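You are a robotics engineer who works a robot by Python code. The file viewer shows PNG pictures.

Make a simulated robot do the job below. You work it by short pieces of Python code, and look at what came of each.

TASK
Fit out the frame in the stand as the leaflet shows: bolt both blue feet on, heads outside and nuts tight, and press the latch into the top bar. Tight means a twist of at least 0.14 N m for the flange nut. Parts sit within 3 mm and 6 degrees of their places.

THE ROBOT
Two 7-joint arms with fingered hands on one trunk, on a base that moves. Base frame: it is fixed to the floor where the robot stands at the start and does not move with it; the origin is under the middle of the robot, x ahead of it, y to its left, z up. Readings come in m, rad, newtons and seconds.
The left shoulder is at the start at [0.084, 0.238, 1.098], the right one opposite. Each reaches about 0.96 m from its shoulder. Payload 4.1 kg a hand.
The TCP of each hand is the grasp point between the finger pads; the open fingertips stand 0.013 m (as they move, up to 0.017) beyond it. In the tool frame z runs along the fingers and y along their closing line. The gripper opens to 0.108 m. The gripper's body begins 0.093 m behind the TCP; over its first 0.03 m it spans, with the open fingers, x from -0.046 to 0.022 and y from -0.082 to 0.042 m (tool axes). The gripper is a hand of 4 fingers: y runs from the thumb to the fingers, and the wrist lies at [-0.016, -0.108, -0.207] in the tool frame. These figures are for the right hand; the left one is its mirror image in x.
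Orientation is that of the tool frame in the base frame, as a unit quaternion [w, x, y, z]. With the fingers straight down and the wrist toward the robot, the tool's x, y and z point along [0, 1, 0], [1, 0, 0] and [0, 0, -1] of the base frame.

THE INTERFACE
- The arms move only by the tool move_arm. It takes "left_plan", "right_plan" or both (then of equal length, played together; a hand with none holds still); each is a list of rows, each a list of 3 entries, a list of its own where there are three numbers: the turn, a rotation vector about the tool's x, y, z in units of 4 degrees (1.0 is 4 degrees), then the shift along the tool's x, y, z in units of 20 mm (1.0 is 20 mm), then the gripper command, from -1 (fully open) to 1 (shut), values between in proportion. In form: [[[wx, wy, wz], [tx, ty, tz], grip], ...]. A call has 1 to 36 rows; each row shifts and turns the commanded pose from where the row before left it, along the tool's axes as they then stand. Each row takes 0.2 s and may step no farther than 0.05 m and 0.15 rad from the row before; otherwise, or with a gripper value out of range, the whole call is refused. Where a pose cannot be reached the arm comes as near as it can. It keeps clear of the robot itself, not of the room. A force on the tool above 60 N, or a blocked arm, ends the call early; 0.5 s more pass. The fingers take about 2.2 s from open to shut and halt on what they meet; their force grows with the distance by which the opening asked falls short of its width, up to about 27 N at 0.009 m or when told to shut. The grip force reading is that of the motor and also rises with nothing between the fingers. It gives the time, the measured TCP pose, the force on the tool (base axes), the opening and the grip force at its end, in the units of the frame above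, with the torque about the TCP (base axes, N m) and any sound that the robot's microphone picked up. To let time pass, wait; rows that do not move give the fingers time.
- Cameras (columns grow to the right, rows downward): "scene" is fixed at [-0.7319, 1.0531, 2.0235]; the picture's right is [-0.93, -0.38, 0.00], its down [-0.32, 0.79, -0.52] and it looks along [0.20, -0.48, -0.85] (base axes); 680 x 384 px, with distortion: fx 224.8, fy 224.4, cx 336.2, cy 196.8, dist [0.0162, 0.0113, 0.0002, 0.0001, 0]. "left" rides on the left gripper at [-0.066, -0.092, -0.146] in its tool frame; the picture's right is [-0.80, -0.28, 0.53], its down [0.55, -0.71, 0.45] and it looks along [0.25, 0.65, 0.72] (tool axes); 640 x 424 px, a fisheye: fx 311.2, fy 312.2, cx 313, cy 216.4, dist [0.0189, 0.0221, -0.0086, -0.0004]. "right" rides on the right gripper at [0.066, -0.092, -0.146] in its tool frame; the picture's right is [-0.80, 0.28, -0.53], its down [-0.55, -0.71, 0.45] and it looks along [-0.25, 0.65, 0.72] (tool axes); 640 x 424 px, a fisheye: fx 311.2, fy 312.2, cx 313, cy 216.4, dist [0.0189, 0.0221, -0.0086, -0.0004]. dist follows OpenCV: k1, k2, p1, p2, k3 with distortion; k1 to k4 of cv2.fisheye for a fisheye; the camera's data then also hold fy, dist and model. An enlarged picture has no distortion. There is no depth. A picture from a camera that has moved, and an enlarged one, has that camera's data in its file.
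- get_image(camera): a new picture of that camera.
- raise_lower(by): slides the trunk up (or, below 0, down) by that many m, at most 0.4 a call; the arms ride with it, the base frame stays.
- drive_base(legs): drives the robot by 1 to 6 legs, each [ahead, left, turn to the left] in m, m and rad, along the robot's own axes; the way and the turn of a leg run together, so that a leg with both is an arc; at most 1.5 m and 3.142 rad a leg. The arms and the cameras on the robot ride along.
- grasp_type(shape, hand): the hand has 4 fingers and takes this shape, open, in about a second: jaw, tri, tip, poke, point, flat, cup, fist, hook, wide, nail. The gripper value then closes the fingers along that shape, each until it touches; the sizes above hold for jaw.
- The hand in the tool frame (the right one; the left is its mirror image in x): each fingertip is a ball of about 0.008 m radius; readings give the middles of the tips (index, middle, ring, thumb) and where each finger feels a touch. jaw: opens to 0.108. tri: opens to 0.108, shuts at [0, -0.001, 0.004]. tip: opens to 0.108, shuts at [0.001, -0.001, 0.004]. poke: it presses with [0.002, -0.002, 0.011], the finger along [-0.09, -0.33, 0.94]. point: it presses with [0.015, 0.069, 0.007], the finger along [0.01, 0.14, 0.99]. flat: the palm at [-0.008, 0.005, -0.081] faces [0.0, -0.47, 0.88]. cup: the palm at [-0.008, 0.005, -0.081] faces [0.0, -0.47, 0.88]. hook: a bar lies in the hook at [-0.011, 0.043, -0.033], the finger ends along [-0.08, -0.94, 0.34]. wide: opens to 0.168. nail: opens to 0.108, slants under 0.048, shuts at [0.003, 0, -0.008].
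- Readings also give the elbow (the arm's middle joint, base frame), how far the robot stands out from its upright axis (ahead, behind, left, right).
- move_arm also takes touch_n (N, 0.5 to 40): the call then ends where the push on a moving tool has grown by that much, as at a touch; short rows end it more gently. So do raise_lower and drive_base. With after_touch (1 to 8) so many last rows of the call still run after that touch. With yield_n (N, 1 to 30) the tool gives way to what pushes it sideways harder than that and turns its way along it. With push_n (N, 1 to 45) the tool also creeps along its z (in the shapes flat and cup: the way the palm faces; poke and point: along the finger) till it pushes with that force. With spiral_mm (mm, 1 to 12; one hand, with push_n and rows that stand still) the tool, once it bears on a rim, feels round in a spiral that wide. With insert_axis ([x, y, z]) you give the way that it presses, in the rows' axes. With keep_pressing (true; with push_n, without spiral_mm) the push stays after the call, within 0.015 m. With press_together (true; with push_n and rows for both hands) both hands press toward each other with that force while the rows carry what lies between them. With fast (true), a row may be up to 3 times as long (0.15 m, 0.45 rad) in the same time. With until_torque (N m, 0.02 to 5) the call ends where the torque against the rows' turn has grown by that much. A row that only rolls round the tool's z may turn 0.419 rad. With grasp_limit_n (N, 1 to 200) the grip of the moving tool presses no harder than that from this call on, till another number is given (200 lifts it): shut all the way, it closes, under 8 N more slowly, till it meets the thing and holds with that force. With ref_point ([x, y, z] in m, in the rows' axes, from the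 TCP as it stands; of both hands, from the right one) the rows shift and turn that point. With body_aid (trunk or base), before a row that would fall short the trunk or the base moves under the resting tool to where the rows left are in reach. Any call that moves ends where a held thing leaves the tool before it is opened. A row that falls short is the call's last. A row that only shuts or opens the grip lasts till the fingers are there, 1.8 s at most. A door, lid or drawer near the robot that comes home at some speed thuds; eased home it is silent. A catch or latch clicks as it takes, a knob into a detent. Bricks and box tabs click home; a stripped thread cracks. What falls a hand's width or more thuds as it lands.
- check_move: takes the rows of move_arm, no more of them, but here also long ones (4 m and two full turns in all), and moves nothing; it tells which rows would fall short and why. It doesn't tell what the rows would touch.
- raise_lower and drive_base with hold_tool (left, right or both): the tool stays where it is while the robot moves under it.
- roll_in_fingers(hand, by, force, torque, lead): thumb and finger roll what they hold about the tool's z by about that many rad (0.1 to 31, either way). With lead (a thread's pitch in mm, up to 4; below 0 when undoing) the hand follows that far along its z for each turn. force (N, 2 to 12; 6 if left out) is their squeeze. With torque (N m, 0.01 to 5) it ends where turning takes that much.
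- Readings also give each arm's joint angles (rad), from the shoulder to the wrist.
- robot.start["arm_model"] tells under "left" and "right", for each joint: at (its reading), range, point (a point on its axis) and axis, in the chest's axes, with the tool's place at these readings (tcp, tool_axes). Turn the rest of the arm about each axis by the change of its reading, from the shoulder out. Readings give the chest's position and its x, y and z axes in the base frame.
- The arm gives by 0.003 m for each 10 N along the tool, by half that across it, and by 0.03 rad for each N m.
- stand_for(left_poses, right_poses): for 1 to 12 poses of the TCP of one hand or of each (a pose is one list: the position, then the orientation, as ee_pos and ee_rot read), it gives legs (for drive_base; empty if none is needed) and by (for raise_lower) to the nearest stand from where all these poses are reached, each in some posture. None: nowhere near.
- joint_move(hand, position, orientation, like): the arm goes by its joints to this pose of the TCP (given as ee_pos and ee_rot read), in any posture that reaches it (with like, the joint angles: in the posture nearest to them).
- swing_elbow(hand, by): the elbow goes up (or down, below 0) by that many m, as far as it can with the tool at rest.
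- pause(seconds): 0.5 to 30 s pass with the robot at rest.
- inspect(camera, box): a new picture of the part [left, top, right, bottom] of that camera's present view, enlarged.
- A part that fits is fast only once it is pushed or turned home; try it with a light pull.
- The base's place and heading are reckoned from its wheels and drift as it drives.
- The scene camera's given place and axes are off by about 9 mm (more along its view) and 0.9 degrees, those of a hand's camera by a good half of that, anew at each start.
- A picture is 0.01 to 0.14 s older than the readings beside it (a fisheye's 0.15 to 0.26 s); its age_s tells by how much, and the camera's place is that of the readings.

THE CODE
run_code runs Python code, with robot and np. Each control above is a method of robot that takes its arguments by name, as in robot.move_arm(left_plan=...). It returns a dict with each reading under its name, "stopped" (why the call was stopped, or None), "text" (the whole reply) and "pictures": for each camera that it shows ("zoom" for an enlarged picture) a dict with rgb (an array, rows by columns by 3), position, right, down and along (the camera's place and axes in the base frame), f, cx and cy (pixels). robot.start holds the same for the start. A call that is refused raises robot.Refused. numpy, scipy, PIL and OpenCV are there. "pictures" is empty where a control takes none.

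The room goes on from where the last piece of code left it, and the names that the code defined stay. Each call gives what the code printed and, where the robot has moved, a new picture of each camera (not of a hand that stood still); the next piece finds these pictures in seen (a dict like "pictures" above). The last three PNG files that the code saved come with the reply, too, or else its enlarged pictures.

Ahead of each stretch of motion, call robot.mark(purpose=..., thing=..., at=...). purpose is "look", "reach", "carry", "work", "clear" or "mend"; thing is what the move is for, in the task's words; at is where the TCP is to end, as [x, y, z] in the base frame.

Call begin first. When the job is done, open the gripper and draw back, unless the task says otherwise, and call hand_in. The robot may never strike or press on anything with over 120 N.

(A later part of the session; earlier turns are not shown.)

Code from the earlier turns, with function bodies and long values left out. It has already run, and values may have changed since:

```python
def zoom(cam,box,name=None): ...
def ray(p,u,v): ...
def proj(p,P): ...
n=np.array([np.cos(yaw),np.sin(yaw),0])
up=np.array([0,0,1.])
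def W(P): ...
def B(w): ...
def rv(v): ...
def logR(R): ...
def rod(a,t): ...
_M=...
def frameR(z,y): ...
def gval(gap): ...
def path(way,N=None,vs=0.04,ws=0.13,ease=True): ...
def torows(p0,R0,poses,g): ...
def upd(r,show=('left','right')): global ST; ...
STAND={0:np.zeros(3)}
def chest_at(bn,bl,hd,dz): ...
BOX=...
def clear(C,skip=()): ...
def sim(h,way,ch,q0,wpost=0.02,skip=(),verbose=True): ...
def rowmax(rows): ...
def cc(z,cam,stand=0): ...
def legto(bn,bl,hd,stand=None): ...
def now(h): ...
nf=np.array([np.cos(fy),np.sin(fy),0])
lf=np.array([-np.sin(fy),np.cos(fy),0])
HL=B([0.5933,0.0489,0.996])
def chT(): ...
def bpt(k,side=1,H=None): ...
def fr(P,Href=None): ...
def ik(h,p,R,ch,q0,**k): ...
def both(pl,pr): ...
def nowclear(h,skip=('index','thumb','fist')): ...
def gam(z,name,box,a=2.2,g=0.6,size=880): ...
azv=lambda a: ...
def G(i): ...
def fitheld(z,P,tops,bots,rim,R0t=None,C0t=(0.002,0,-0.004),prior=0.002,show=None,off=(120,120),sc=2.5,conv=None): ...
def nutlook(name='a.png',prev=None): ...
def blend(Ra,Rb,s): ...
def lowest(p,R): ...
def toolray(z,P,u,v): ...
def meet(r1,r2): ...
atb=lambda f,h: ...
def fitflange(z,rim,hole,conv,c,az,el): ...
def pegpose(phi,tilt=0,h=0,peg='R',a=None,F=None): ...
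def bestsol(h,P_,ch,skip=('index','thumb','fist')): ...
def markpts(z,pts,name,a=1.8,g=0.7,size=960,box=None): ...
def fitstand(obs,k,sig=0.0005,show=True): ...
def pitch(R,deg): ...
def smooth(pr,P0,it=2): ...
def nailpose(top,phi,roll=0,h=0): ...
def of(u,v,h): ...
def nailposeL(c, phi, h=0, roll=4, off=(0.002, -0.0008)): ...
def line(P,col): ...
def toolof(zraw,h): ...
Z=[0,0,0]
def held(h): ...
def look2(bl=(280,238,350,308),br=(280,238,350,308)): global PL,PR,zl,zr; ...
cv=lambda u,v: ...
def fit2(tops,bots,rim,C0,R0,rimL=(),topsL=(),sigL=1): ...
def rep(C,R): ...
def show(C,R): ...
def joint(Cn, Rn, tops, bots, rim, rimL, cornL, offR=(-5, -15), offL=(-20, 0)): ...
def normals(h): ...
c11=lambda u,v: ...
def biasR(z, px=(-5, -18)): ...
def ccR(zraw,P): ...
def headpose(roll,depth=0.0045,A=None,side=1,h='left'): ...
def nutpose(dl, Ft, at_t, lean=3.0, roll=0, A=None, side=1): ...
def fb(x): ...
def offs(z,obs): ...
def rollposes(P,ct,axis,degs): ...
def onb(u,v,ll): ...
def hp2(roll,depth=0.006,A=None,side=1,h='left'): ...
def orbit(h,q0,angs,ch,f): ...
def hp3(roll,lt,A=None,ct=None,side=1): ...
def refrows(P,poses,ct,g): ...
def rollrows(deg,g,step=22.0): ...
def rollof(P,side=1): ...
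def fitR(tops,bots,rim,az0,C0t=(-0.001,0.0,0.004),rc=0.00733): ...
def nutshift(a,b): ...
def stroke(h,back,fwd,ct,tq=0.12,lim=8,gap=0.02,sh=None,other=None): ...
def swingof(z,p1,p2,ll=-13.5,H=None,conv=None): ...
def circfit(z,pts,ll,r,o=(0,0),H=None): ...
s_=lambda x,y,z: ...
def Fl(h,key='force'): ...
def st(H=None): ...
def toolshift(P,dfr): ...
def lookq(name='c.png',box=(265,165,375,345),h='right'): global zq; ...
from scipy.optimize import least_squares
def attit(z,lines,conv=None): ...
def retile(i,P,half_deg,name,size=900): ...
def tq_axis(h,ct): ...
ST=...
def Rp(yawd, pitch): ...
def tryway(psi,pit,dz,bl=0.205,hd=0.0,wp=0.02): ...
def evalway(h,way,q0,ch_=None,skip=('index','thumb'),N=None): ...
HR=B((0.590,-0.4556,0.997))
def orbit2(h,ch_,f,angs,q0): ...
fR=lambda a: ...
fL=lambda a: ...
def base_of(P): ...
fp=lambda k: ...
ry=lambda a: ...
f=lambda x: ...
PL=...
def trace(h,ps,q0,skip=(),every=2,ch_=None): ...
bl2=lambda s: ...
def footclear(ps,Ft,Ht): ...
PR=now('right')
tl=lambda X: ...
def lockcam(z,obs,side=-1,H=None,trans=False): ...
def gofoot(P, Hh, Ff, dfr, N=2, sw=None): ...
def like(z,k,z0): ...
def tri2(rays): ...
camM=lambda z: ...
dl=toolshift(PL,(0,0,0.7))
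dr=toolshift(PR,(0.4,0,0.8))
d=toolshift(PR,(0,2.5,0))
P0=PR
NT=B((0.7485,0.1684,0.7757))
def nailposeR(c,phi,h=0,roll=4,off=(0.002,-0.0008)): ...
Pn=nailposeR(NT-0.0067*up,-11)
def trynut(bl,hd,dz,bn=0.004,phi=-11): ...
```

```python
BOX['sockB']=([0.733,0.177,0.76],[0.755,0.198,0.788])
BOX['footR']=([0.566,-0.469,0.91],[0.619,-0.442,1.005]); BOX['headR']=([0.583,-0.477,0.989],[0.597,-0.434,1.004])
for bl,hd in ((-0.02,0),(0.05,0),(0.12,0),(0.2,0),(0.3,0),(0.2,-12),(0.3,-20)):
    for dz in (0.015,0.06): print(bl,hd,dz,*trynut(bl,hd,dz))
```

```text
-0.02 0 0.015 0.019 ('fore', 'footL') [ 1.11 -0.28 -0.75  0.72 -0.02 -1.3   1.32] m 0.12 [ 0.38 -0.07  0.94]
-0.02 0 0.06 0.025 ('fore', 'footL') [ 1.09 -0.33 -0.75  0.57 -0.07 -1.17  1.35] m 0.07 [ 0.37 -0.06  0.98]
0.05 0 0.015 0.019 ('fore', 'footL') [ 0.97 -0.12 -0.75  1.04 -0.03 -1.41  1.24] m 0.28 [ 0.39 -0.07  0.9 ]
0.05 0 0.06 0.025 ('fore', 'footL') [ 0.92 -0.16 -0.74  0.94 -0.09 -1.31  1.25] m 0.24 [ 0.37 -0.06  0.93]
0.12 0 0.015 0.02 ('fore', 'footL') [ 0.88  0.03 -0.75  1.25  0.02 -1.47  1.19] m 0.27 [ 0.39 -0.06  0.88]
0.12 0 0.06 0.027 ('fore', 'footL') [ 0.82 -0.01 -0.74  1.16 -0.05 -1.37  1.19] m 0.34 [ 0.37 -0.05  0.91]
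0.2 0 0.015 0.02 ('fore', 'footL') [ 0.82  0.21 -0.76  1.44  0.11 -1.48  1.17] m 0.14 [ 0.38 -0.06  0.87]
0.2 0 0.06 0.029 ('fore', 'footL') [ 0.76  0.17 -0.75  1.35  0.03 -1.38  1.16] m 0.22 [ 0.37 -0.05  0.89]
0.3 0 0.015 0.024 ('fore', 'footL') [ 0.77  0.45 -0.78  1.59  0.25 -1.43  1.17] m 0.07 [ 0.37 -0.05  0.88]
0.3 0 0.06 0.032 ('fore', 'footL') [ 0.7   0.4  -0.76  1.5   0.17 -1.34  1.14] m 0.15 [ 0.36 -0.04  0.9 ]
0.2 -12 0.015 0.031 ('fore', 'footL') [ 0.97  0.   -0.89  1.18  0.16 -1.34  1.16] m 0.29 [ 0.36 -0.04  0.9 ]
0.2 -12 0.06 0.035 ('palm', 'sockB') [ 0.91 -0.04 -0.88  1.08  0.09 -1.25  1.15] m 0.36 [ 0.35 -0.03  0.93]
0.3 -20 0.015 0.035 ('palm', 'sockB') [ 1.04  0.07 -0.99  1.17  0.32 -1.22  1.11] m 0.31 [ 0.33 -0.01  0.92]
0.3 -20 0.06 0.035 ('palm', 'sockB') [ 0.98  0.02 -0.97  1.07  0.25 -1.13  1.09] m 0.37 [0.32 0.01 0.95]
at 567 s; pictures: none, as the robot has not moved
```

```python
PL=now('left'); PR=now('right'); ch=chT(); print(ST['left_joint angles'],rollof(PL))
Hc=HR+0.0*up
def about(P,C,axis,deg): Rm=rod(axis,np.radians(deg)); return (C+Rm@(P[0]-C),Rm@P[1])
La=about(PL,Hc,lf,-8); Lb=(La[0]+0.030*lf-0.004*nf,La[1])
Rtk_L=frameR(-lf,up)
for sgn in (-1,1):
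    w_=logR(Lb[1].T@Rtk_L); a_=np.linalg.norm(w_); w_=w_ if np.sign(w_[2])==sgn else -w_/a_*(2*np.pi-a_)
    bl_=lambda s:Lb[1]@rv(w_*s)
    wy=[Lb,(B((0.52,-0.35,0.975)),bl_(0.15)),(B((0.47,-0.22,1.0)),bl_(0.5)),(B((0.44,-0.08,1.02)),bl_(0.85)),(B((0.44,-0.04,1.02)),bl_(1.0))]
    print(sgn,np.degrees(np.linalg.norm(w_))); ps=evalway('left',wy,ST['left_joint angles']); trace('left',ps,ST['left_joint angles'],skip=('index','thumb'),every=5)
```

```text
[1.22, 0.82, -1.166, 1.761, -1.447, 0.682, -1.04] -58.70958692882957
-1 218.9810454157899
left 32 err 0.000 margin 0.22 [ 0.8   1.23 -1.21  1.65  0.1   1.79  0.01] clear (np.float64(-0.05), 'wrist', 'footL') 20 qend [ 0.52  1.5  -1.2   1.86  0.57  1.6   0.73] elbow [0.18 0.25 1.09]
0 [ 0.55 -0.41  0.97] [ 1.17  0.92 -1.14  1.83 -1.46  0.65 -1.12] e0.000 elb [0.4  0.1  1.07] wr [ 0.52 -0.21  1.08] 0.051 elbow loopL
5 [ 0.52 -0.34  0.98] [ 1.12  1.03 -1.11  1.79 -0.98  1.03 -1.06] e0.000 elb [0.37 0.14 1.08] wr [ 0.55 -0.15  1.1 ] 0.039 fore loopL
10 [ 0.49 -0.28  0.99] [ 1.08  1.07 -1.14  1.67 -0.64  1.38 -0.86] e0.000 elb [0.36 0.15 1.07] wr [ 0.59 -0.09  1.09] -0.002 fore loopL
15 [ 0.47 -0.22  1.  ] [ 1.    1.11 -1.18  1.61 -0.34  1.64 -0.55] e0.000 elb [0.34 0.17 1.06] wr [ 0.61 -0.03  1.04] -0.025 fore footL
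20 [ 0.46 -0.16  1.01] [ 0.86  1.18 -1.21  1.62 -0.03  1.78 -0.16] e0.000 elb [0.3  0.19 1.04] wr [0.59 0.03 0.98] -0.05 wrist footL
25 [ 0.44 -0.09  1.02] [ 0.7   1.32 -1.22  1.72  0.28  1.77  0.27] e0.000 elb [0.24 0.23 1.05] wr [0.53 0.11 0.93] 0.002 wrist footL
30 [ 0.44 -0.05  1.02] [ 0.55  1.49 -1.21  1.85  0.55  1.62  0.68] e0.000 elb [0.18 0.25 1.08] wr [0.46 0.16 0.91] 0.071 w2 footL
31 [ 0.44 -0.04  1.02] [ 0.52  1.5  -1.2   1.86  0.57  1.6   0.73] e0.000 elb [0.18 0.25 1.09] wr [0.46 0.17 0.91] 0.076 w2 footL
1 141.01895458421006
left 21 err 0.000 margin 0.23 [ 0.31  1.4  -0.57  1.64 -2.63 -1.53 -1.92] clear (np.float64(0.058), 'elbow', 'footL') 0 qend [ 0.31  1.4  -0.57  1.64 -2.63 -1.53 -1.92] elbow [0.16 0.25 1.05]
0 [ 0.55 -0.41  0.97] [ 1.15  0.95 -1.15  1.88 -1.56  0.58 -1.12] e0.000 elb [0.39 0.11 1.07] wr [ 0.5  -0.2   1.07] 0.058 elbow footL
5 [ 0.5  -0.3   0.98] [ 0.88  1.28 -1.01  2.17 -1.99  0.17 -1.26] e0.000 elb [0.28 0.21 1.08] wr [ 0.41 -0.09  1.03] 0.084 wrist loopL
10 [ 0.47 -0.21  1.  ] [ 0.56  1.48 -0.86  2.15 -2.26 -0.44 -1.52] e0.000 elb [0.19 0.25 1.09] wr [0.38 0.01 0.97] 0.086 wrist footL
15 [ 0.45 -0.11  1.02] [ 0.34  1.52 -0.72  1.92 -2.46 -1.08 -1.75] e0.000 elb [0.16 0.26 1.09] wr [0.4  0.1  0.93] 0.085 palm footL
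20 [ 0.44 -0.04  1.02] [ 0.31  1.4  -0.57  1.64 -2.63 -1.53 -1.92] e0.000 elb [0.16 0.25 1.05] wr [0.46 0.17 0.91] 0.076 w2 footL
at 571 s; pictures: none, as the robot has not moved
```

```python
w_=logR(Lb[1].T@Rtk_L); a_=np.linalg.norm(w_); w_=w_ if w_[2]<0 else -w_/a_*(2*np.pi-a_)
bl_=lambda s:Lb[1]@rv(w_*s)
wyL=[Lb,(B((0.495,-0.37,0.98)),bl_(0.10)),(B((0.42,-0.28,1.0)),bl_(0.35)),(B((0.385,-0.16,1.01)),bl_(0.65)),(B((0.40,-0.05,1.02)),bl_(0.92))]
psL=evalway('left',wyL,ST['left_joint angles']); trace('left',psL,ST['left_joint angles'],skip=('index','thumb'),every=4)
wyR=[PR,(PR[0]-0.022*lf,PR[1]),(B((0.54,-0.535,1.01)),Rp(82,84)),(B((0.49,-0.48,1.02)),Rp(65,70)),(B((0.485,-0.38,1.0)),Rp(45,56))]
psR=evalway('right',wyR,ST['right_joint angles'],skip=()); trace('right',psR,ST['right_joint angles'],every=4)
```

```text
left 30 err 0.000 margin 0.27 [ 0.61  1.4  -1.18  1.86  0.22  1.74  0.17] clear (np.float64(-0.008), 'wrist', 'footL') 20 qend [ 0.5   1.5  -1.18  1.89  0.42  1.72  0.47] elbow [0.18 0.25 1.08]
0 [ 0.55 -0.41  0.97] [ 1.17  0.93 -1.15  1.85 -1.47  0.65 -1.09] e0.000 elb [0.4  0.11 1.07] wr [ 0.51 -0.21  1.08] 0.055 elbow loopL
4 [ 0.48 -0.35  0.98] [ 1.13  1.06 -1.11  1.95 -1.11  0.9  -0.99] e0.000 elb [0.37 0.15 1.09] wr [ 0.5  -0.16  1.11] 0.07 fore loopL
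8 [ 0.44 -0.31  0.99] [ 1.07  1.13 -1.1   1.93 -0.8   1.14 -0.86] e0.000 elb [0.35 0.17 1.08] wr [ 0.52 -0.12  1.11] 0.053 fore loopL
12 [ 0.41 -0.26  1.  ] [ 0.99  1.18 -1.11  1.9  -0.55  1.36 -0.69] e0.000 elb [0.32 0.19 1.07] wr [ 0.53 -0.08  1.08] 0.03 wrist loopL
16 [ 0.4  -0.21  1.01] [ 0.88  1.23 -1.14  1.86 -0.31  1.55 -0.48] e0.000 elb [0.29 0.2  1.06] wr [ 0.54 -0.03  1.04] 0.007 wrist footL
20 [ 0.39 -0.16  1.01] [ 0.75  1.3  -1.16  1.87 -0.09  1.67 -0.23] e0.000 elb [0.26 0.22 1.06] wr [0.52 0.03 0.98] -0.008 wrist footL
24 [ 0.39 -0.11  1.01] [ 0.64  1.38 -1.18  1.86  0.15  1.74  0.08] e0.000 elb [0.22 0.24 1.06] wr [0.5  0.09 0.94] 0.016 wrist footL
28 [ 0.4  -0.06  1.02] [ 0.52  1.48 -1.19  1.89  0.39  1.72  0.42] e0.000 elb [0.18 0.25 1.08] wr [0.46 0.14 0.92] 0.081 wrist footL
29 [ 0.4  -0.05  1.02] [ 0.5   1.5  -1.18  1.89  0.42  1.72  0.47] e0.000 elb [0.18 0.25 1.08] wr [0.45 0.15 0.91] 0.091 wrist footL
right 10 err 0.036 margin 0.03 [ 0.39  0.89 -0.82  2.48 -0.31 -0.54  1.15] clear (np.float64(0.038), 'index', 'headR') 0 qend [ 0.47  0.84 -0.91  2.48 -0.34 -0.71  1.14] elbow [ 0.25 -0.85  0.88]
0 [ 0.58 -0.5   1.  ] [ 0.51  0.74 -0.63  1.5   0.06  1.17  1.19] e0.000 elb [ 0.28 -0.82  0.87] wr [ 0.6  -0.71  0.89] 0.038 index headR
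4 [ 0.51 -0.5   1.02] [ 0.2   0.96 -0.47  2.11 -0.06  0.52  1.13] e0.000 elb [ 0.17 -0.9   0.89] wr [ 0.44 -0.72  0.97] 0.075 index footR
8 [ 0.49 -0.4   1.  ] [ 0.39  0.89 -0.82  2.48 -0.31 -0.54  1.15] e0.017 elb [ 0.23 -0.87  0.89] wr [ 0.35 -0.58  1.02] 0.074 fist footR
9 [ 0.48 -0.38  1.  ] [ 0.47  0.84 -0.91  2.48 -0.34 -0.71  1.14] e0.036 elb [ 0.25 -0.85  0.88] wr [ 0.34 -0.56  1.02] 0.077 fist footR
at 571 s; pictures: none, as the robot has not moved
```

```python
PL=now('left'); PR=now('right')
La=about(PL,HR,lf,-7); Lb=(La[0]+0.030*lf-0.003*nf,La[1])
w_=logR(Lb[1].T@Rtk_L); a_=np.linalg.norm(w_); w_=w_ if w_[2]<0 else -w_/a_*(2*np.pi-a_)
wyL=[Lb,(B((0.505,-0.35,0.98)),bl_(0.04)),(B((0.44,-0.22,1.0)),bl_(0.08)),(B((0.42,-0.10,1.0)),bl_(0.12))]
psL=path([PL,La],N=2,ease=False)+[La]+path([La,Lb],N=4,ease=False)+evalway('left',wyL,ST['left_joint angles'],N=12)
gL=[1.0,1.0,gval(0.046)]+[gval(0.046)]*4+[gval(0.04)]*12
wyR=[PR,(PR[0]-0.022*lf,PR[1]),(B((0.54,-0.53,1.01)),Rp(85,87)),(B((0.50,-0.505,1.03)),Rp(80,83))]
psR=[PR]*11+evalway('right',wyR,ST['right_joint angles'],N=8,skip=())
rl=torows(*PL,psL,gL); rr=torows(*PR,psR,[1.0]*12+[gval(0.02)]*7); print(len(rl),len(rr),rowmax(rl),rowmax(rr))
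t_=robot.check_move(left_plan=rl,right_plan=rr)['text'].split('\n')[0]; print(t_)
if 'short' not in t_:
    robot.mark(purpose='clear',thing='blue foot',at=base_of(psL[-1][0]))
    r=upd(robot.move_arm(left_plan=rl,right_plan=rr))
    look2((250,130,400,280),(290,300,410,420))
```

```text
left 12 err 0.000 margin 0.39 [ 0.78  1.5  -0.87  2.13 -0.93  0.86 -1.46] clear (np.float64(0.057), 'elbow', 'footL') 0 qend [ 0.49  1.74 -0.74  2.02 -0.62  1.06 -1.81] elbow [0.14 0.26 1.18]
right 8 err 0.000 margin 0.52 [ 0.26  0.92 -0.5   1.99  0.03  0.78  1.13] clear (np.float64(0.031), 'index', 'headR') 0 qend [ 0.26  0.92 -0.5   1.99  0.03  0.78  1.13] elbow [ 0.19 -0.88  0.88]
19 19 (np.float64(0.06108652381980159), np.float64(0.0326068301281109)) (np.float64(0.040143053374484185), np.float64(0.01793440903052546))
every row is in reach
t 580.1 stopped: None
left W [ 0.4045 -0.0877  0.9996] F(W) [-0.2432 -0.1444  0.3   ] T(W) [-0.0025 -0.0097 -0.01  ] gap 0.04 gf 0.0 elbowW [0.1126 0.2613 1.1891] q [0.59, 1.775, -0.86, 2.046, -0.588, 1.028, -1.834]
right W [ 0.4953 -0.488   1.0292] F(W) [ 0.6023 -0.8759  0.5   ] T(W) [ 0.0363 -0.0196 -0.01  ] gap 0.0184 gf 0.1 elbowW [ 0.1906 -0.8708  0.8769] q [0.244, 0.895, -0.464, 1.991, -0.014, 0.777, 1.162]
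  > left joints allow a turn about the tool's z of: [0.524, -5.411]
  > right joints allow a turn about the tool's z of: [1.396, -4.887]
at 580 s; pictures: scene, right, left, a.png, b.png
```

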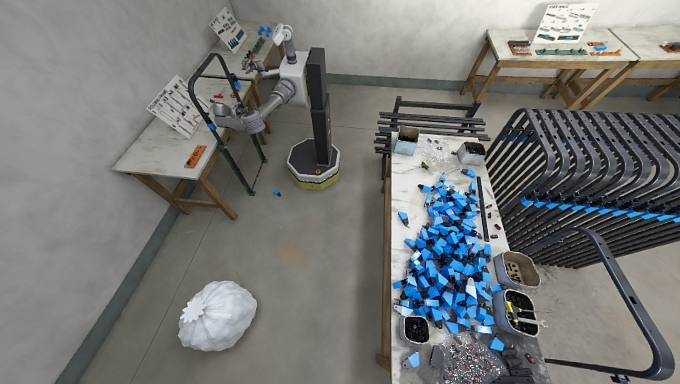

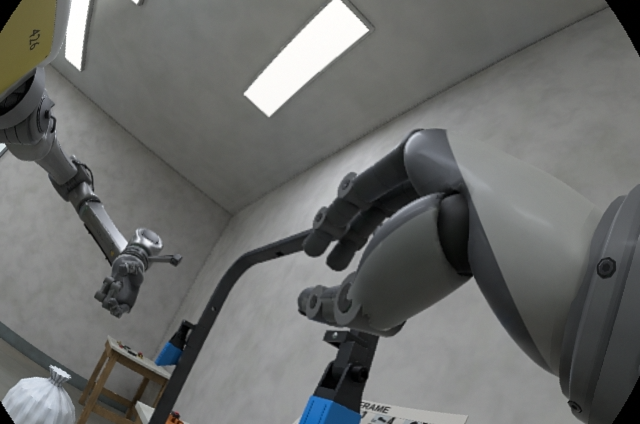

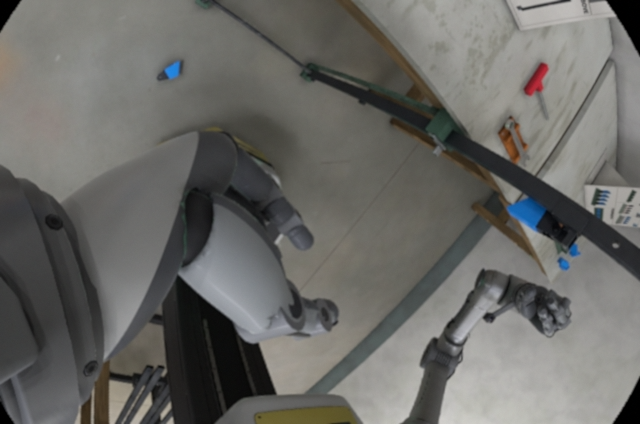

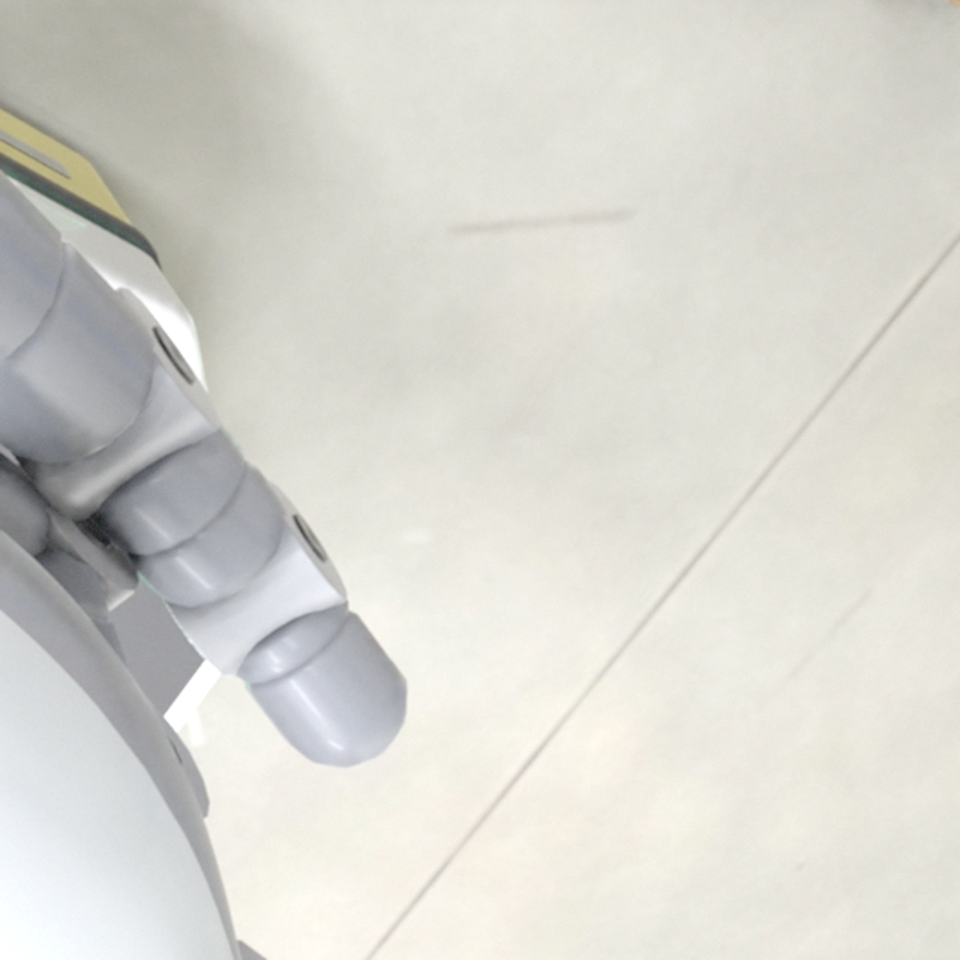

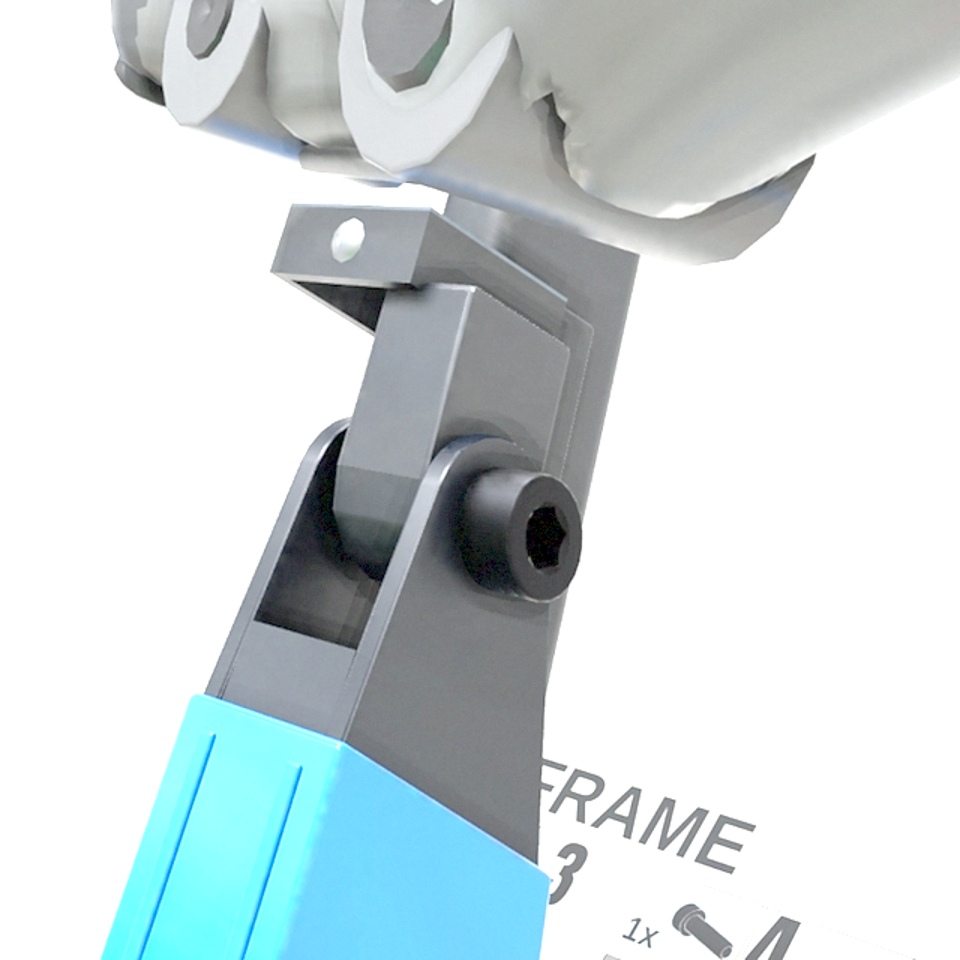

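```python
zSp1=cc(zoom('left',(480,105,550,175)),'left',6); zKey1=cc(zoom('left',(505,55,575,125)),'left',6)
robot.mark(purpose='reach',thing='flange nut',at=base_of(NT))
leg=legto(0.004,0.10,0); print(leg)
r=upd(robot.drive_base(legs=[leg])); CURS=7; STAND[7]=STAND[6].copy()
r=upd(robot.grasp_type(shape='nail',hand='right'),show=())
PL=now('left'); PR=now('right')
pic=robot.get_image(camera='right')['pictures']['right']; u,v=proj(cc(pic,'right',CURS),[HL+0.005*up-0.01*lf])[0]; print(u,v)
zr=zoom('right',(u-55,min(v-55,314),u+55,min(v+55,424))); gam(zr,'b.png',[0,0,640,640],a=2.5,g=0.55,size=960)
pic=robot.get_image(camera='left')['pictures']['left']; u,v=proj(cc(pic,'left',CURS),[B((0.745,0.2,0.78))])[0]; print(u,v)
zl=zoom('left',(u-45,max(0,v-45),u+45,max(90,v+45))); gam(zl,'a.png',[0,0,640,640],a=1.6,g=0.7,size=960)
```

```text
[-0.0012754440587041372, 0.45343471300948757, 0.005880071212089055]
t 582.9 stopped: None
left W [0.3879 0.357  0.9997] F(W) [ 0.1672 -0.5586  0.5   ] T(W) [ 0.0097 -0.0025  0.02  ] gap 0.04 gf 0.0 elbowW [0.0885 0.7086 1.1883] q [0.592, 1.775, -0.86, 2.046, -0.59, 1.026, -1.833]
right W [ 0.4803 -0.0424  1.0301] F(W) [ 0.3629 -0.1957  0.2   ] T(W) [ 0.0169 -0.0146  0.02  ] gap 0.0184 gf 0.2 elbowW [ 0.1771 -0.4241  0.8727] q [0.244, 0.897, -0.464, 1.991, -0.012, 0.778, 1.164]
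t 583.8 stopped: None
316.8924588775782 363.4796194446729
461.1392528595097 17.292648461903013
at 584 s; pictures: scene, right, left, b.png, a.png
```

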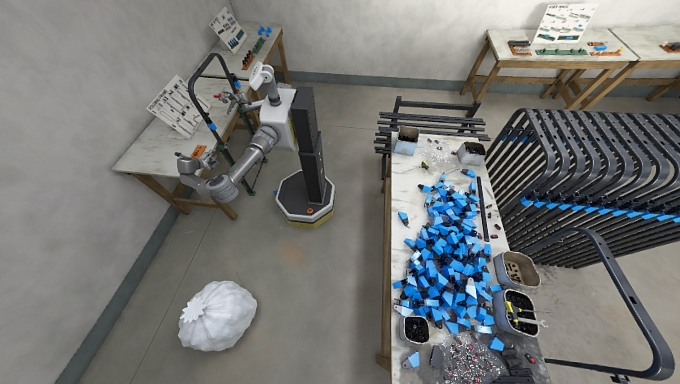

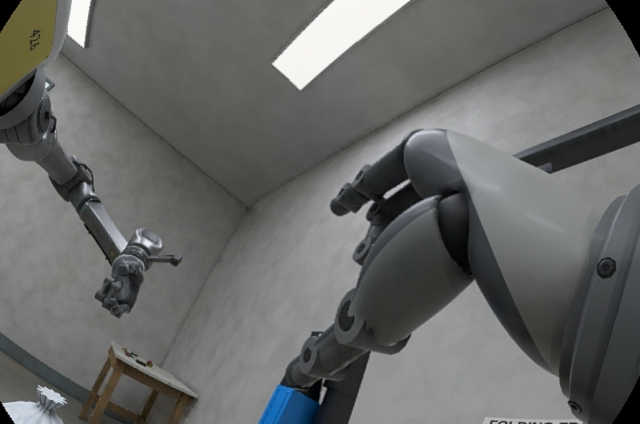

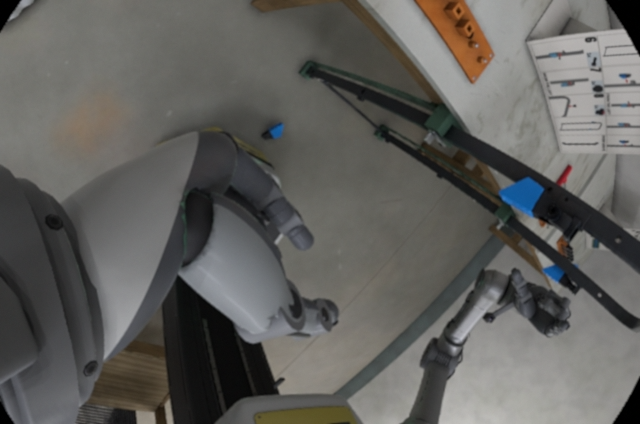

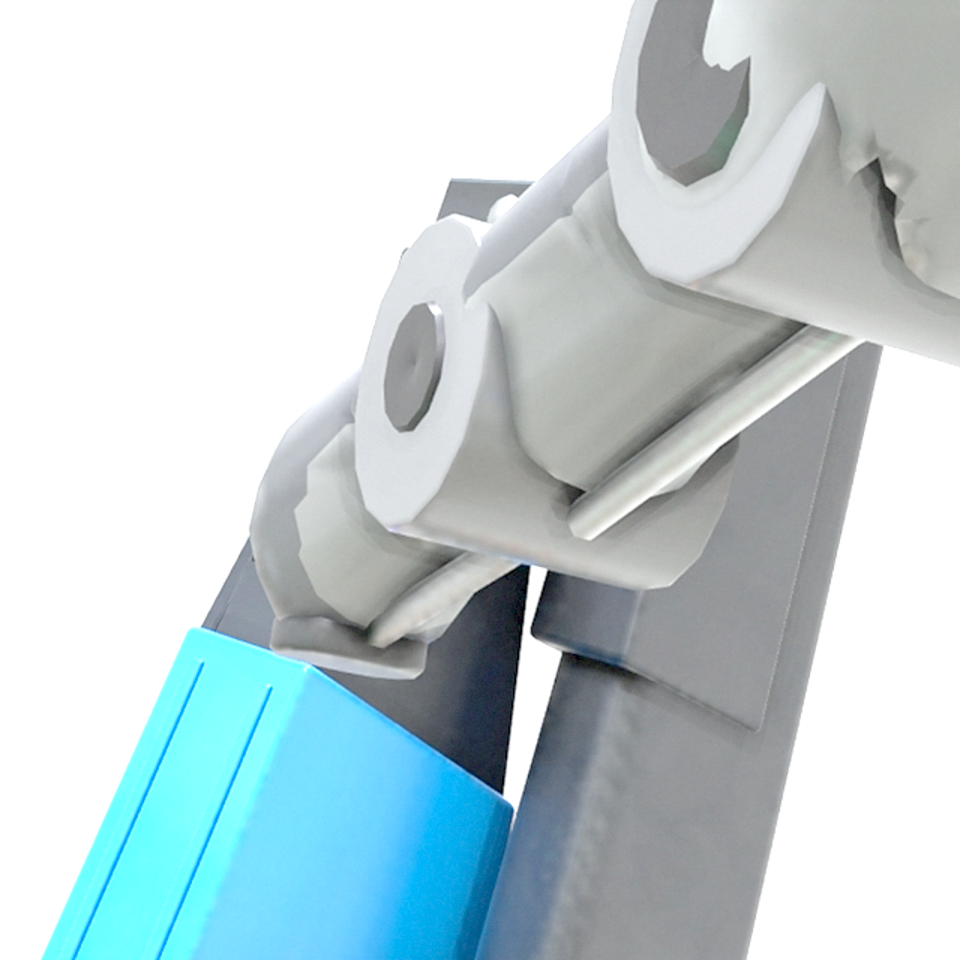

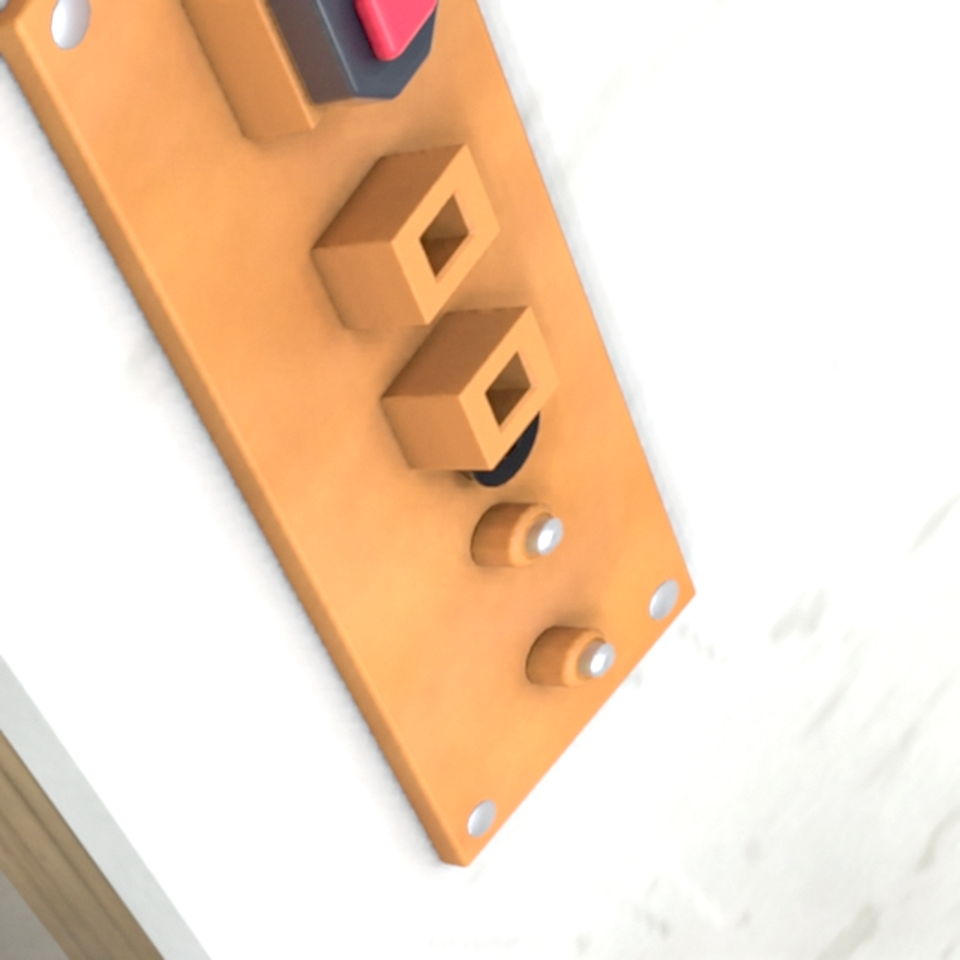

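```python
zl3=zoom('left',(525,185,605,265)); gam(zl3,'c.png',[0,0,640,640],a=2.5,g=0.55,size=960)
```

```text
at 584 s; pictures: c.png
```

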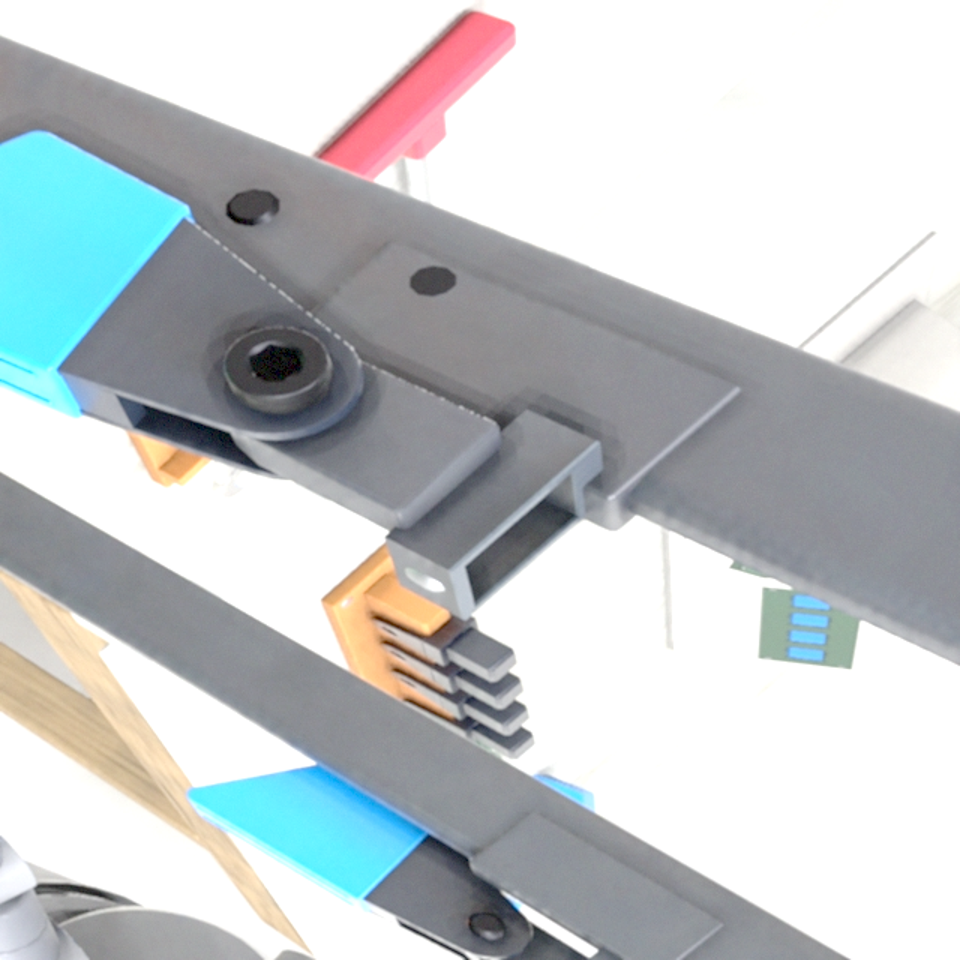

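```python
o1={'sh':(433,281),'lh':(253,207),'stb':(741,388),'a':(450,568),'ab':(387,538),'c':(598,440),'kf':(397,513),'kb':(500,426)}
obs=[(zl3,'left',bpt(k,1,HL),*cv(*p),2) for k,p in o1.items()]+[(zl3,'left',bpt('sbfi',-1,HR),*cv(472,853),4),(zr,'right',bpt('a',1,HL),*cv(451,179),1.5),(zr,'right',bpt('sbfi',1,HL),*cv(622,667),1.5),(zl,'left',B((0.7449,0.1868,0.787)),*cv(508,392),3)]
STAND[7]=fitstand(obs,7); ch=chT(); PL=now('left'); PR=now('right'); print(W(ch[0]),W(PL[0]),W(PR[0]))
Pn=nailposeR(NT-0.0067*up,-11)
wy=[PR,(B((0.505,0.055,1.005)),Rp(58,63)),(B((0.55,0.15,0.925)),Rp(25,40)),(B((0.66,0.182,0.865)),Rp(-6,19)),(Pn[0]+0.036*up-0.004*n,Pn[1])]
psR=evalway('right',wy,ST['right_joint angles'],skip=())
w_=logR(PL[1].T@Rtk_L); a_=np.linalg.norm(w_); w_=w_ if w_[2]<0 else -w_/a_*(2*np.pi-a_); print(np.degrees(w_))
Lp=B((0.42,0.42,1.0)); N_=len(psR); ss=np.linspace(0,1,N_+1)[1:]; ss=ss*ss*(3-2*ss)*0.5+0.5*ss
psL=[(PL[0]+(Lp-PL[0])*s,PL[1]@rv(w_*s*0.68)) for s in ss]
print(rowmax(torows(*PL,psL,0))); trace('left',psL,ST['left_joint angles'],every=5); print(both(psL,psR))
```

```text
stand [ 0.0193  0.0071 -0.0315] res mm [0.5 0.4 0.6 0.2 0.2 0.4 0.2 0.9 1.1 1.2 0.6 3.7]
[0.0053 0.0949 1.1117] [0.4174 0.3478 0.9983] [ 0.4991 -0.054   1.0304]
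right 19 err 0.000 margin 0.13 [ 0.52  0.76 -0.94  2.38 -0.31 -0.69  1.15] clear (np.float64(0.017), 'fore', 'footL') 18 qend [ 0.96  0.01 -0.77  1.25  0.06 -1.53  1.22] elbow [ 0.4  -0.07  0.9 ]
[  21.4247    7.8318 -190.3689]
(np.float64(0.14962138061615457), np.float64(0.0047492314836058815))
0 [0.42 0.35 1.  ] [ 0.61  1.73 -0.86  2.   -0.62  1.1  -1.75] e0.000 elb [0.14 0.71 1.18] wr [0.43 0.55 1.12] 0.292 index table
5 [0.42 0.37 1.  ] [ 0.74  1.56 -0.92  1.79 -0.61  1.54 -1.3 ] e0.000 elb [0.19 0.7  1.13] wr [0.5  0.56 1.11] 0.304 palm table
10 [0.42 0.39 1.  ] [ 0.79  1.4  -1.06  1.59 -0.4   1.92 -0.78] e0.000 elb [0.24 0.68 1.09] wr [0.55 0.58 1.05] 0.241 cam table
15 [0.42 0.41 1.  ] [ 0.76  1.35 -1.2   1.52 -0.08  1.98 -0.28] e0.037 elb [0.24 0.68 1.07] wr [0.56 0.6  0.97] 0.234 cam table
18 [0.42 0.42 1.  ] [ 0.69  1.34 -1.18  1.54  0.05  1.98 -0.05] e0.032 elb [0.23 0.68 1.06] wr [0.54 0.61 0.95] 0.251 cam table
(np.float64(0.149), 'thumb', 'cam', 14)
at 584 s; pictures: none, as the robot has not moved
```

```python
Rpark=Rp(-50,85); w_=logR(PL[1].T@Rpark); a_=np.linalg.norm(w_); w_=w_ if w_[2]<0 else -w_/a_*(2*np.pi-a_); print(np.degrees(w_))
Lp=B((0.47,0.43,1.03)); fL_=0.62
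psL=[(PL[0]+(Lp-PL[0])*s,PL[1]@rv(w_*s*fL_)) for s in ss]
rl=torows(*PL,psL,gval(0.03)); rr=torows(*PR,psR,gval(0.028))
print(rowmax(rl),rowmax(rr)); trace('left',psL,ST['left_joint angles'],every=6); print(both(psL,psR))
t_=robot.check_move(left_plan=rl,right_plan=rr)['text'].split('\n')[0]; print(t_)
if 'short' not in t_ and both(psL,psR)[0]>0.05:
    r=upd(robot.move_arm(left_plan=rl,right_plan=rr)); print(nowclear('right'))
    PR=now('right'); pic=robot.get_image(camera='right')['pictures']['right']; u,v=proj(cc(pic,'right',CURS),[NT])[0]; print(u,v)
    zr=zoom('right',(u-45,v-45,u+45,v+45)); gam(zr,'b.png',[0,0,640,640],a=1.8,g=0.6,size=960)
    pic=robot.get_image(camera='left')['pictures']['left']; print(proj(cc(pic,'left',CURS),[NT])[0])
```

```text
[  86.5373   -7.0616 -174.4414]
(np.float64(0.13864232094380569), np.float64(0.0067438029941305775)) (np.float64(0.12467582546168174), np.float64(0.03339344573589547))
0 [0.42 0.35 1.  ] [ 0.6   1.73 -0.86  2.   -0.59  1.09 -1.78] e0.000 elb [0.14 0.71 1.18] wr [0.43 0.55 1.12] 0.291 index table
6 [0.44 0.38 1.01] [ 0.63  1.52 -0.91  1.73 -0.42  1.53 -1.41] e0.000 elb [0.19 0.7  1.11] wr [0.5  0.59 1.07] 0.293 palm table
12 [0.46 0.41 1.02] [ 0.57  1.4  -0.98  1.59 -0.04  1.79 -0.88] e0.000 elb [0.2  0.69 1.06] wr [0.52 0.63 0.98] 0.234 cam table
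18 [0.47 0.43 1.03] [ 0.44  1.4  -0.95  1.66  0.29  1.74 -0.46] e0.000 elb [0.18 0.7  1.05] wr [0.49 0.64 0.93] 0.248 cam table
(np.float64(0.155), 'index', 'cam', 14)
every row is in reach
t 588.9 stopped: None
left W [0.4369 0.4422 1.0319] F(W) [ 0.8455 -0.7315 -0.9   ] T(W) [ 0.0241 -0.0268 -0.01  ] gap 0.0295 gf 0.1 elbowW [0.148  0.7012 1.0907] q [0.623, 1.491, -1.23, 1.71, 0.351, 1.778, -0.592]
right W [0.7208 0.1858 0.8056] F(W) [-0.532  0.342 -1.2  ] T(W) [-0.0171 -0.0266 -0.03  ] gap 0.0273 gf 0.0 elbowW [ 0.3835 -0.0725  0.9029] q [0.967, 0.037, -0.791, 1.285, 0.087, -1.545, 1.241]
  > left joints allow a turn about the tool's z of: [2.094, -2.793]
  > right joints allow a turn about the tool's z of: [1.047, -2.094]
(np.float64(0.013), 'fore', 'footL')
296.0292477963431 287.369586712261
[722.9116 364.0302]
at 589 s; pictures: scene, right, left, b.png
```

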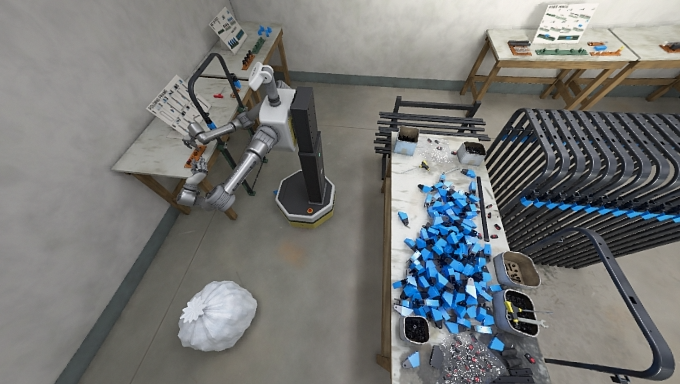

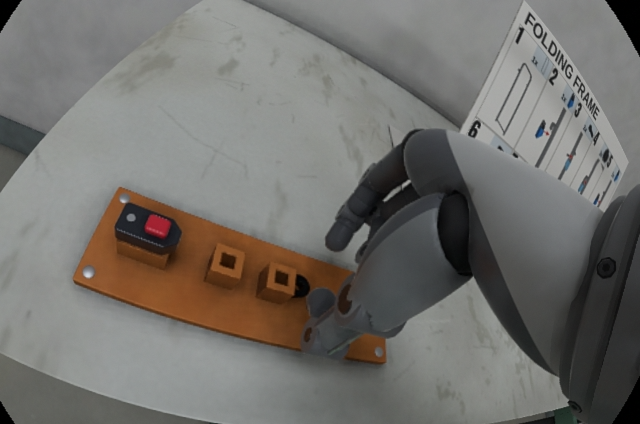

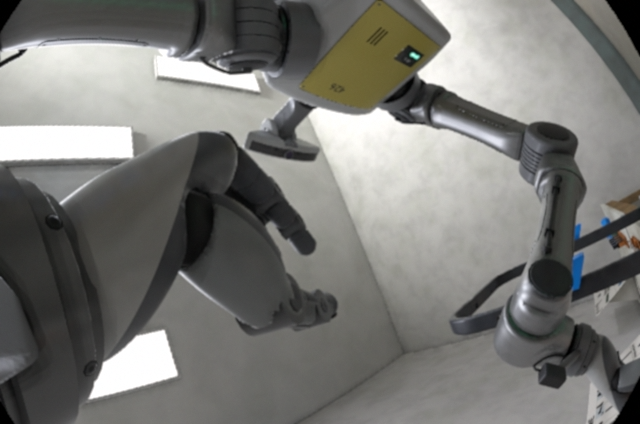

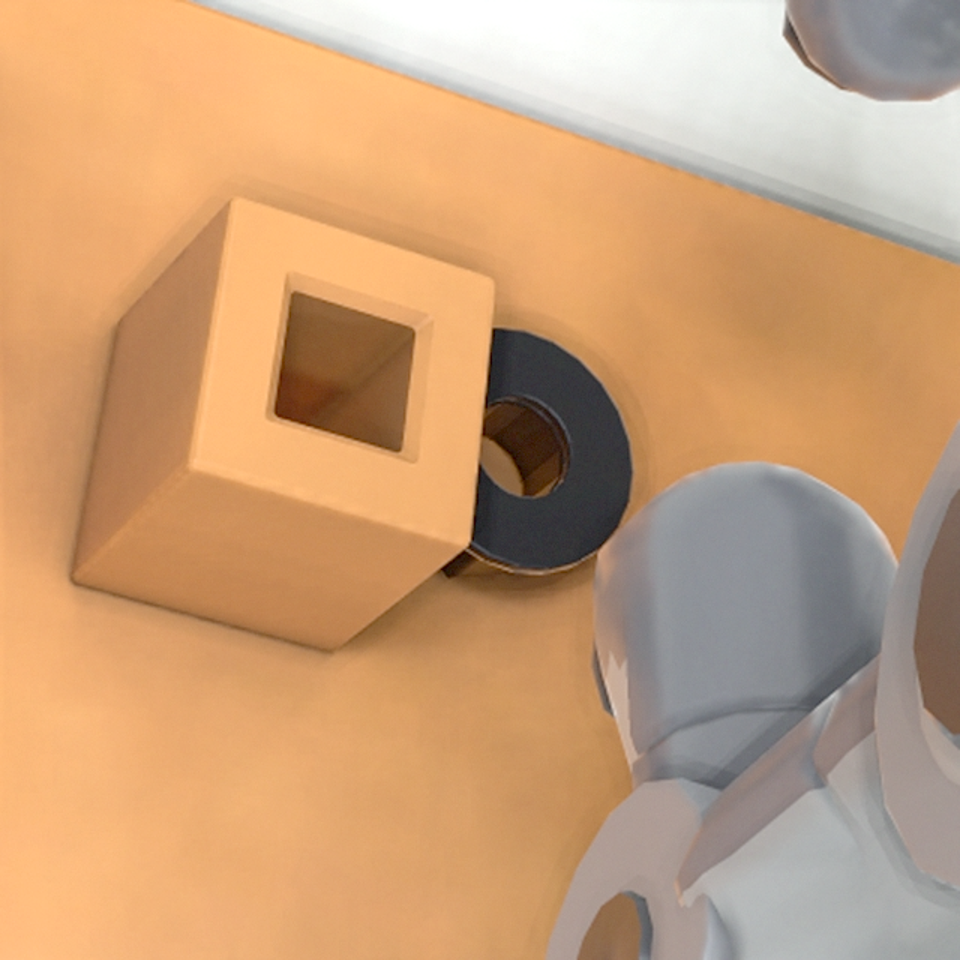

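```python
for nm,q_ in (('cc',cc(zr,'right',CURS)),('ccR',ccR(zr,PR))):
    onz=lambda p,z:(lambda o,d:W(o+d*(z-o[2])/d[2]))(*ray(q_,*cv(*p)))
    print(nm,'bottom',[onz(p,0.769)[:2].round(4).tolist() for p in ((74,582),(332,651),(118,325))])
    for zt in (0.785,0.787,0.789): print('  top',zt,[onz(p,zt)[:2].round(4).tolist() for p in ((190,470),(470,543),(233,199),(494,278))])
    rim=np.array([onz(p,0.7757)[:2] for p in ((497,329),(560,348),(607,393),(632,465),(615,535),(560,570),(520,572),(470,548))])
    s=least_squares(lambda x:np.linalg.norm(rim-x[:2],axis=1)-x[2],[0.748,0.168,0.0086]); print('  flange',s.x.round(4),(s.fun*1000).round(1),'hole',onz((519,446),0.7757).round(4),'hex corner',onz((447,577),0.7695).round(4))
print(W(PR[0]), (np.array(ST['right_fingertips'])*1000).round(1))
```

```text
cc bottom [[0.7361, 0.193], [0.736, 0.1752], [0.7541, 0.1931]]
  top 0.785 [[0.7376, 0.1921], [0.738, 0.1734], [0.7562, 0.192], [0.7564, 0.1735]]
  top 0.787 [[0.7367, 0.1928], [0.737, 0.1743], [0.755, 0.1927], [0.7552, 0.1744]]
  top 0.789 [[0.7357, 0.1934], [0.736, 0.1753], [0.7538, 0.1934], [0.754, 0.1753]]
  flange [0.7501 0.1661 0.0085] [ 0.  -0.   0.  -0.   0.  -0.1  0.1 -0. ] hole [0.7503 0.1663 0.7757] hex corner [0.7428 0.1678 0.7695]
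ccR bottom [[0.7351, 0.1926], [0.735, 0.1748], [0.753, 0.1926]]
  top 0.785 [[0.7367, 0.1917], [0.737, 0.1731], [0.7552, 0.1916], [0.7554, 0.1731]]
  top 0.787 [[0.7357, 0.1924], [0.736, 0.174], [0.754, 0.1923], [0.7542, 0.174]]
  top 0.789 [[0.7348, 0.1931], [0.735, 0.1749], [0.7528, 0.193], [0.753, 0.1749]]
  flange [0.7491 0.1657 0.0085] [ 0.  -0.   0.  -0.   0.  -0.1  0.1 -0. ] hole [0.7492 0.1659 0.7757] hex corner [0.7417 0.1674 0.7695]
[0.7454 0.1649 0.8058] [[  2.   21.3  -7.8]
 [ -9.2  -3.7 -51.6]
 [-27.4  -6.8 -60.3]
 [  0.4 -22.9  -8.8]]
at 589 s; pictures: none, as the robot has not moved
```

```python
NB=B((0.7491,0.1657,0.769)); phi=-5
Pn=nailposeR(NB,phi,h=0.004,off=(0.002,-0.0003)); print(W(Pn[0]))
ps=smooth(path([PR,(Pn[0]+0.018*up,Pn[1]),Pn],N=6),PR,1)
r=upd(robot.move_arm(right_plan=torows(*PR,ps,gval(0.028)),touch_n=3),show=('right',)); print(nowclear('right'))
PR=now('right'); zr=zoom('right',(280,232,360,312)); gam(zr,'b.png',[0,0,640,640],a=1.8,g=0.6,size=960); print(W(PR[0]))
```

```text
[0.7491 0.1636 0.7737]
t 591.5 stopped: None
right W [0.7236 0.1861 0.7744] F(W) [-0.4123  0.0019  0.7   ] T(W) [ 0.0266 -0.0171  0.03  ] gap 0.0273 gf 0.0 elbowW [ 0.3776 -0.0823  0.8917] q [0.93, 0.061, -0.826, 1.265, 0.11, -1.419, 1.176]
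  > right joints allow a turn about the tool's z of: [1.047, -1.92]
(np.float64(0.009), 'fore', 'footL')
[0.749  0.1648 0.7739]
at 591 s; pictures: scene, right, b.png
```

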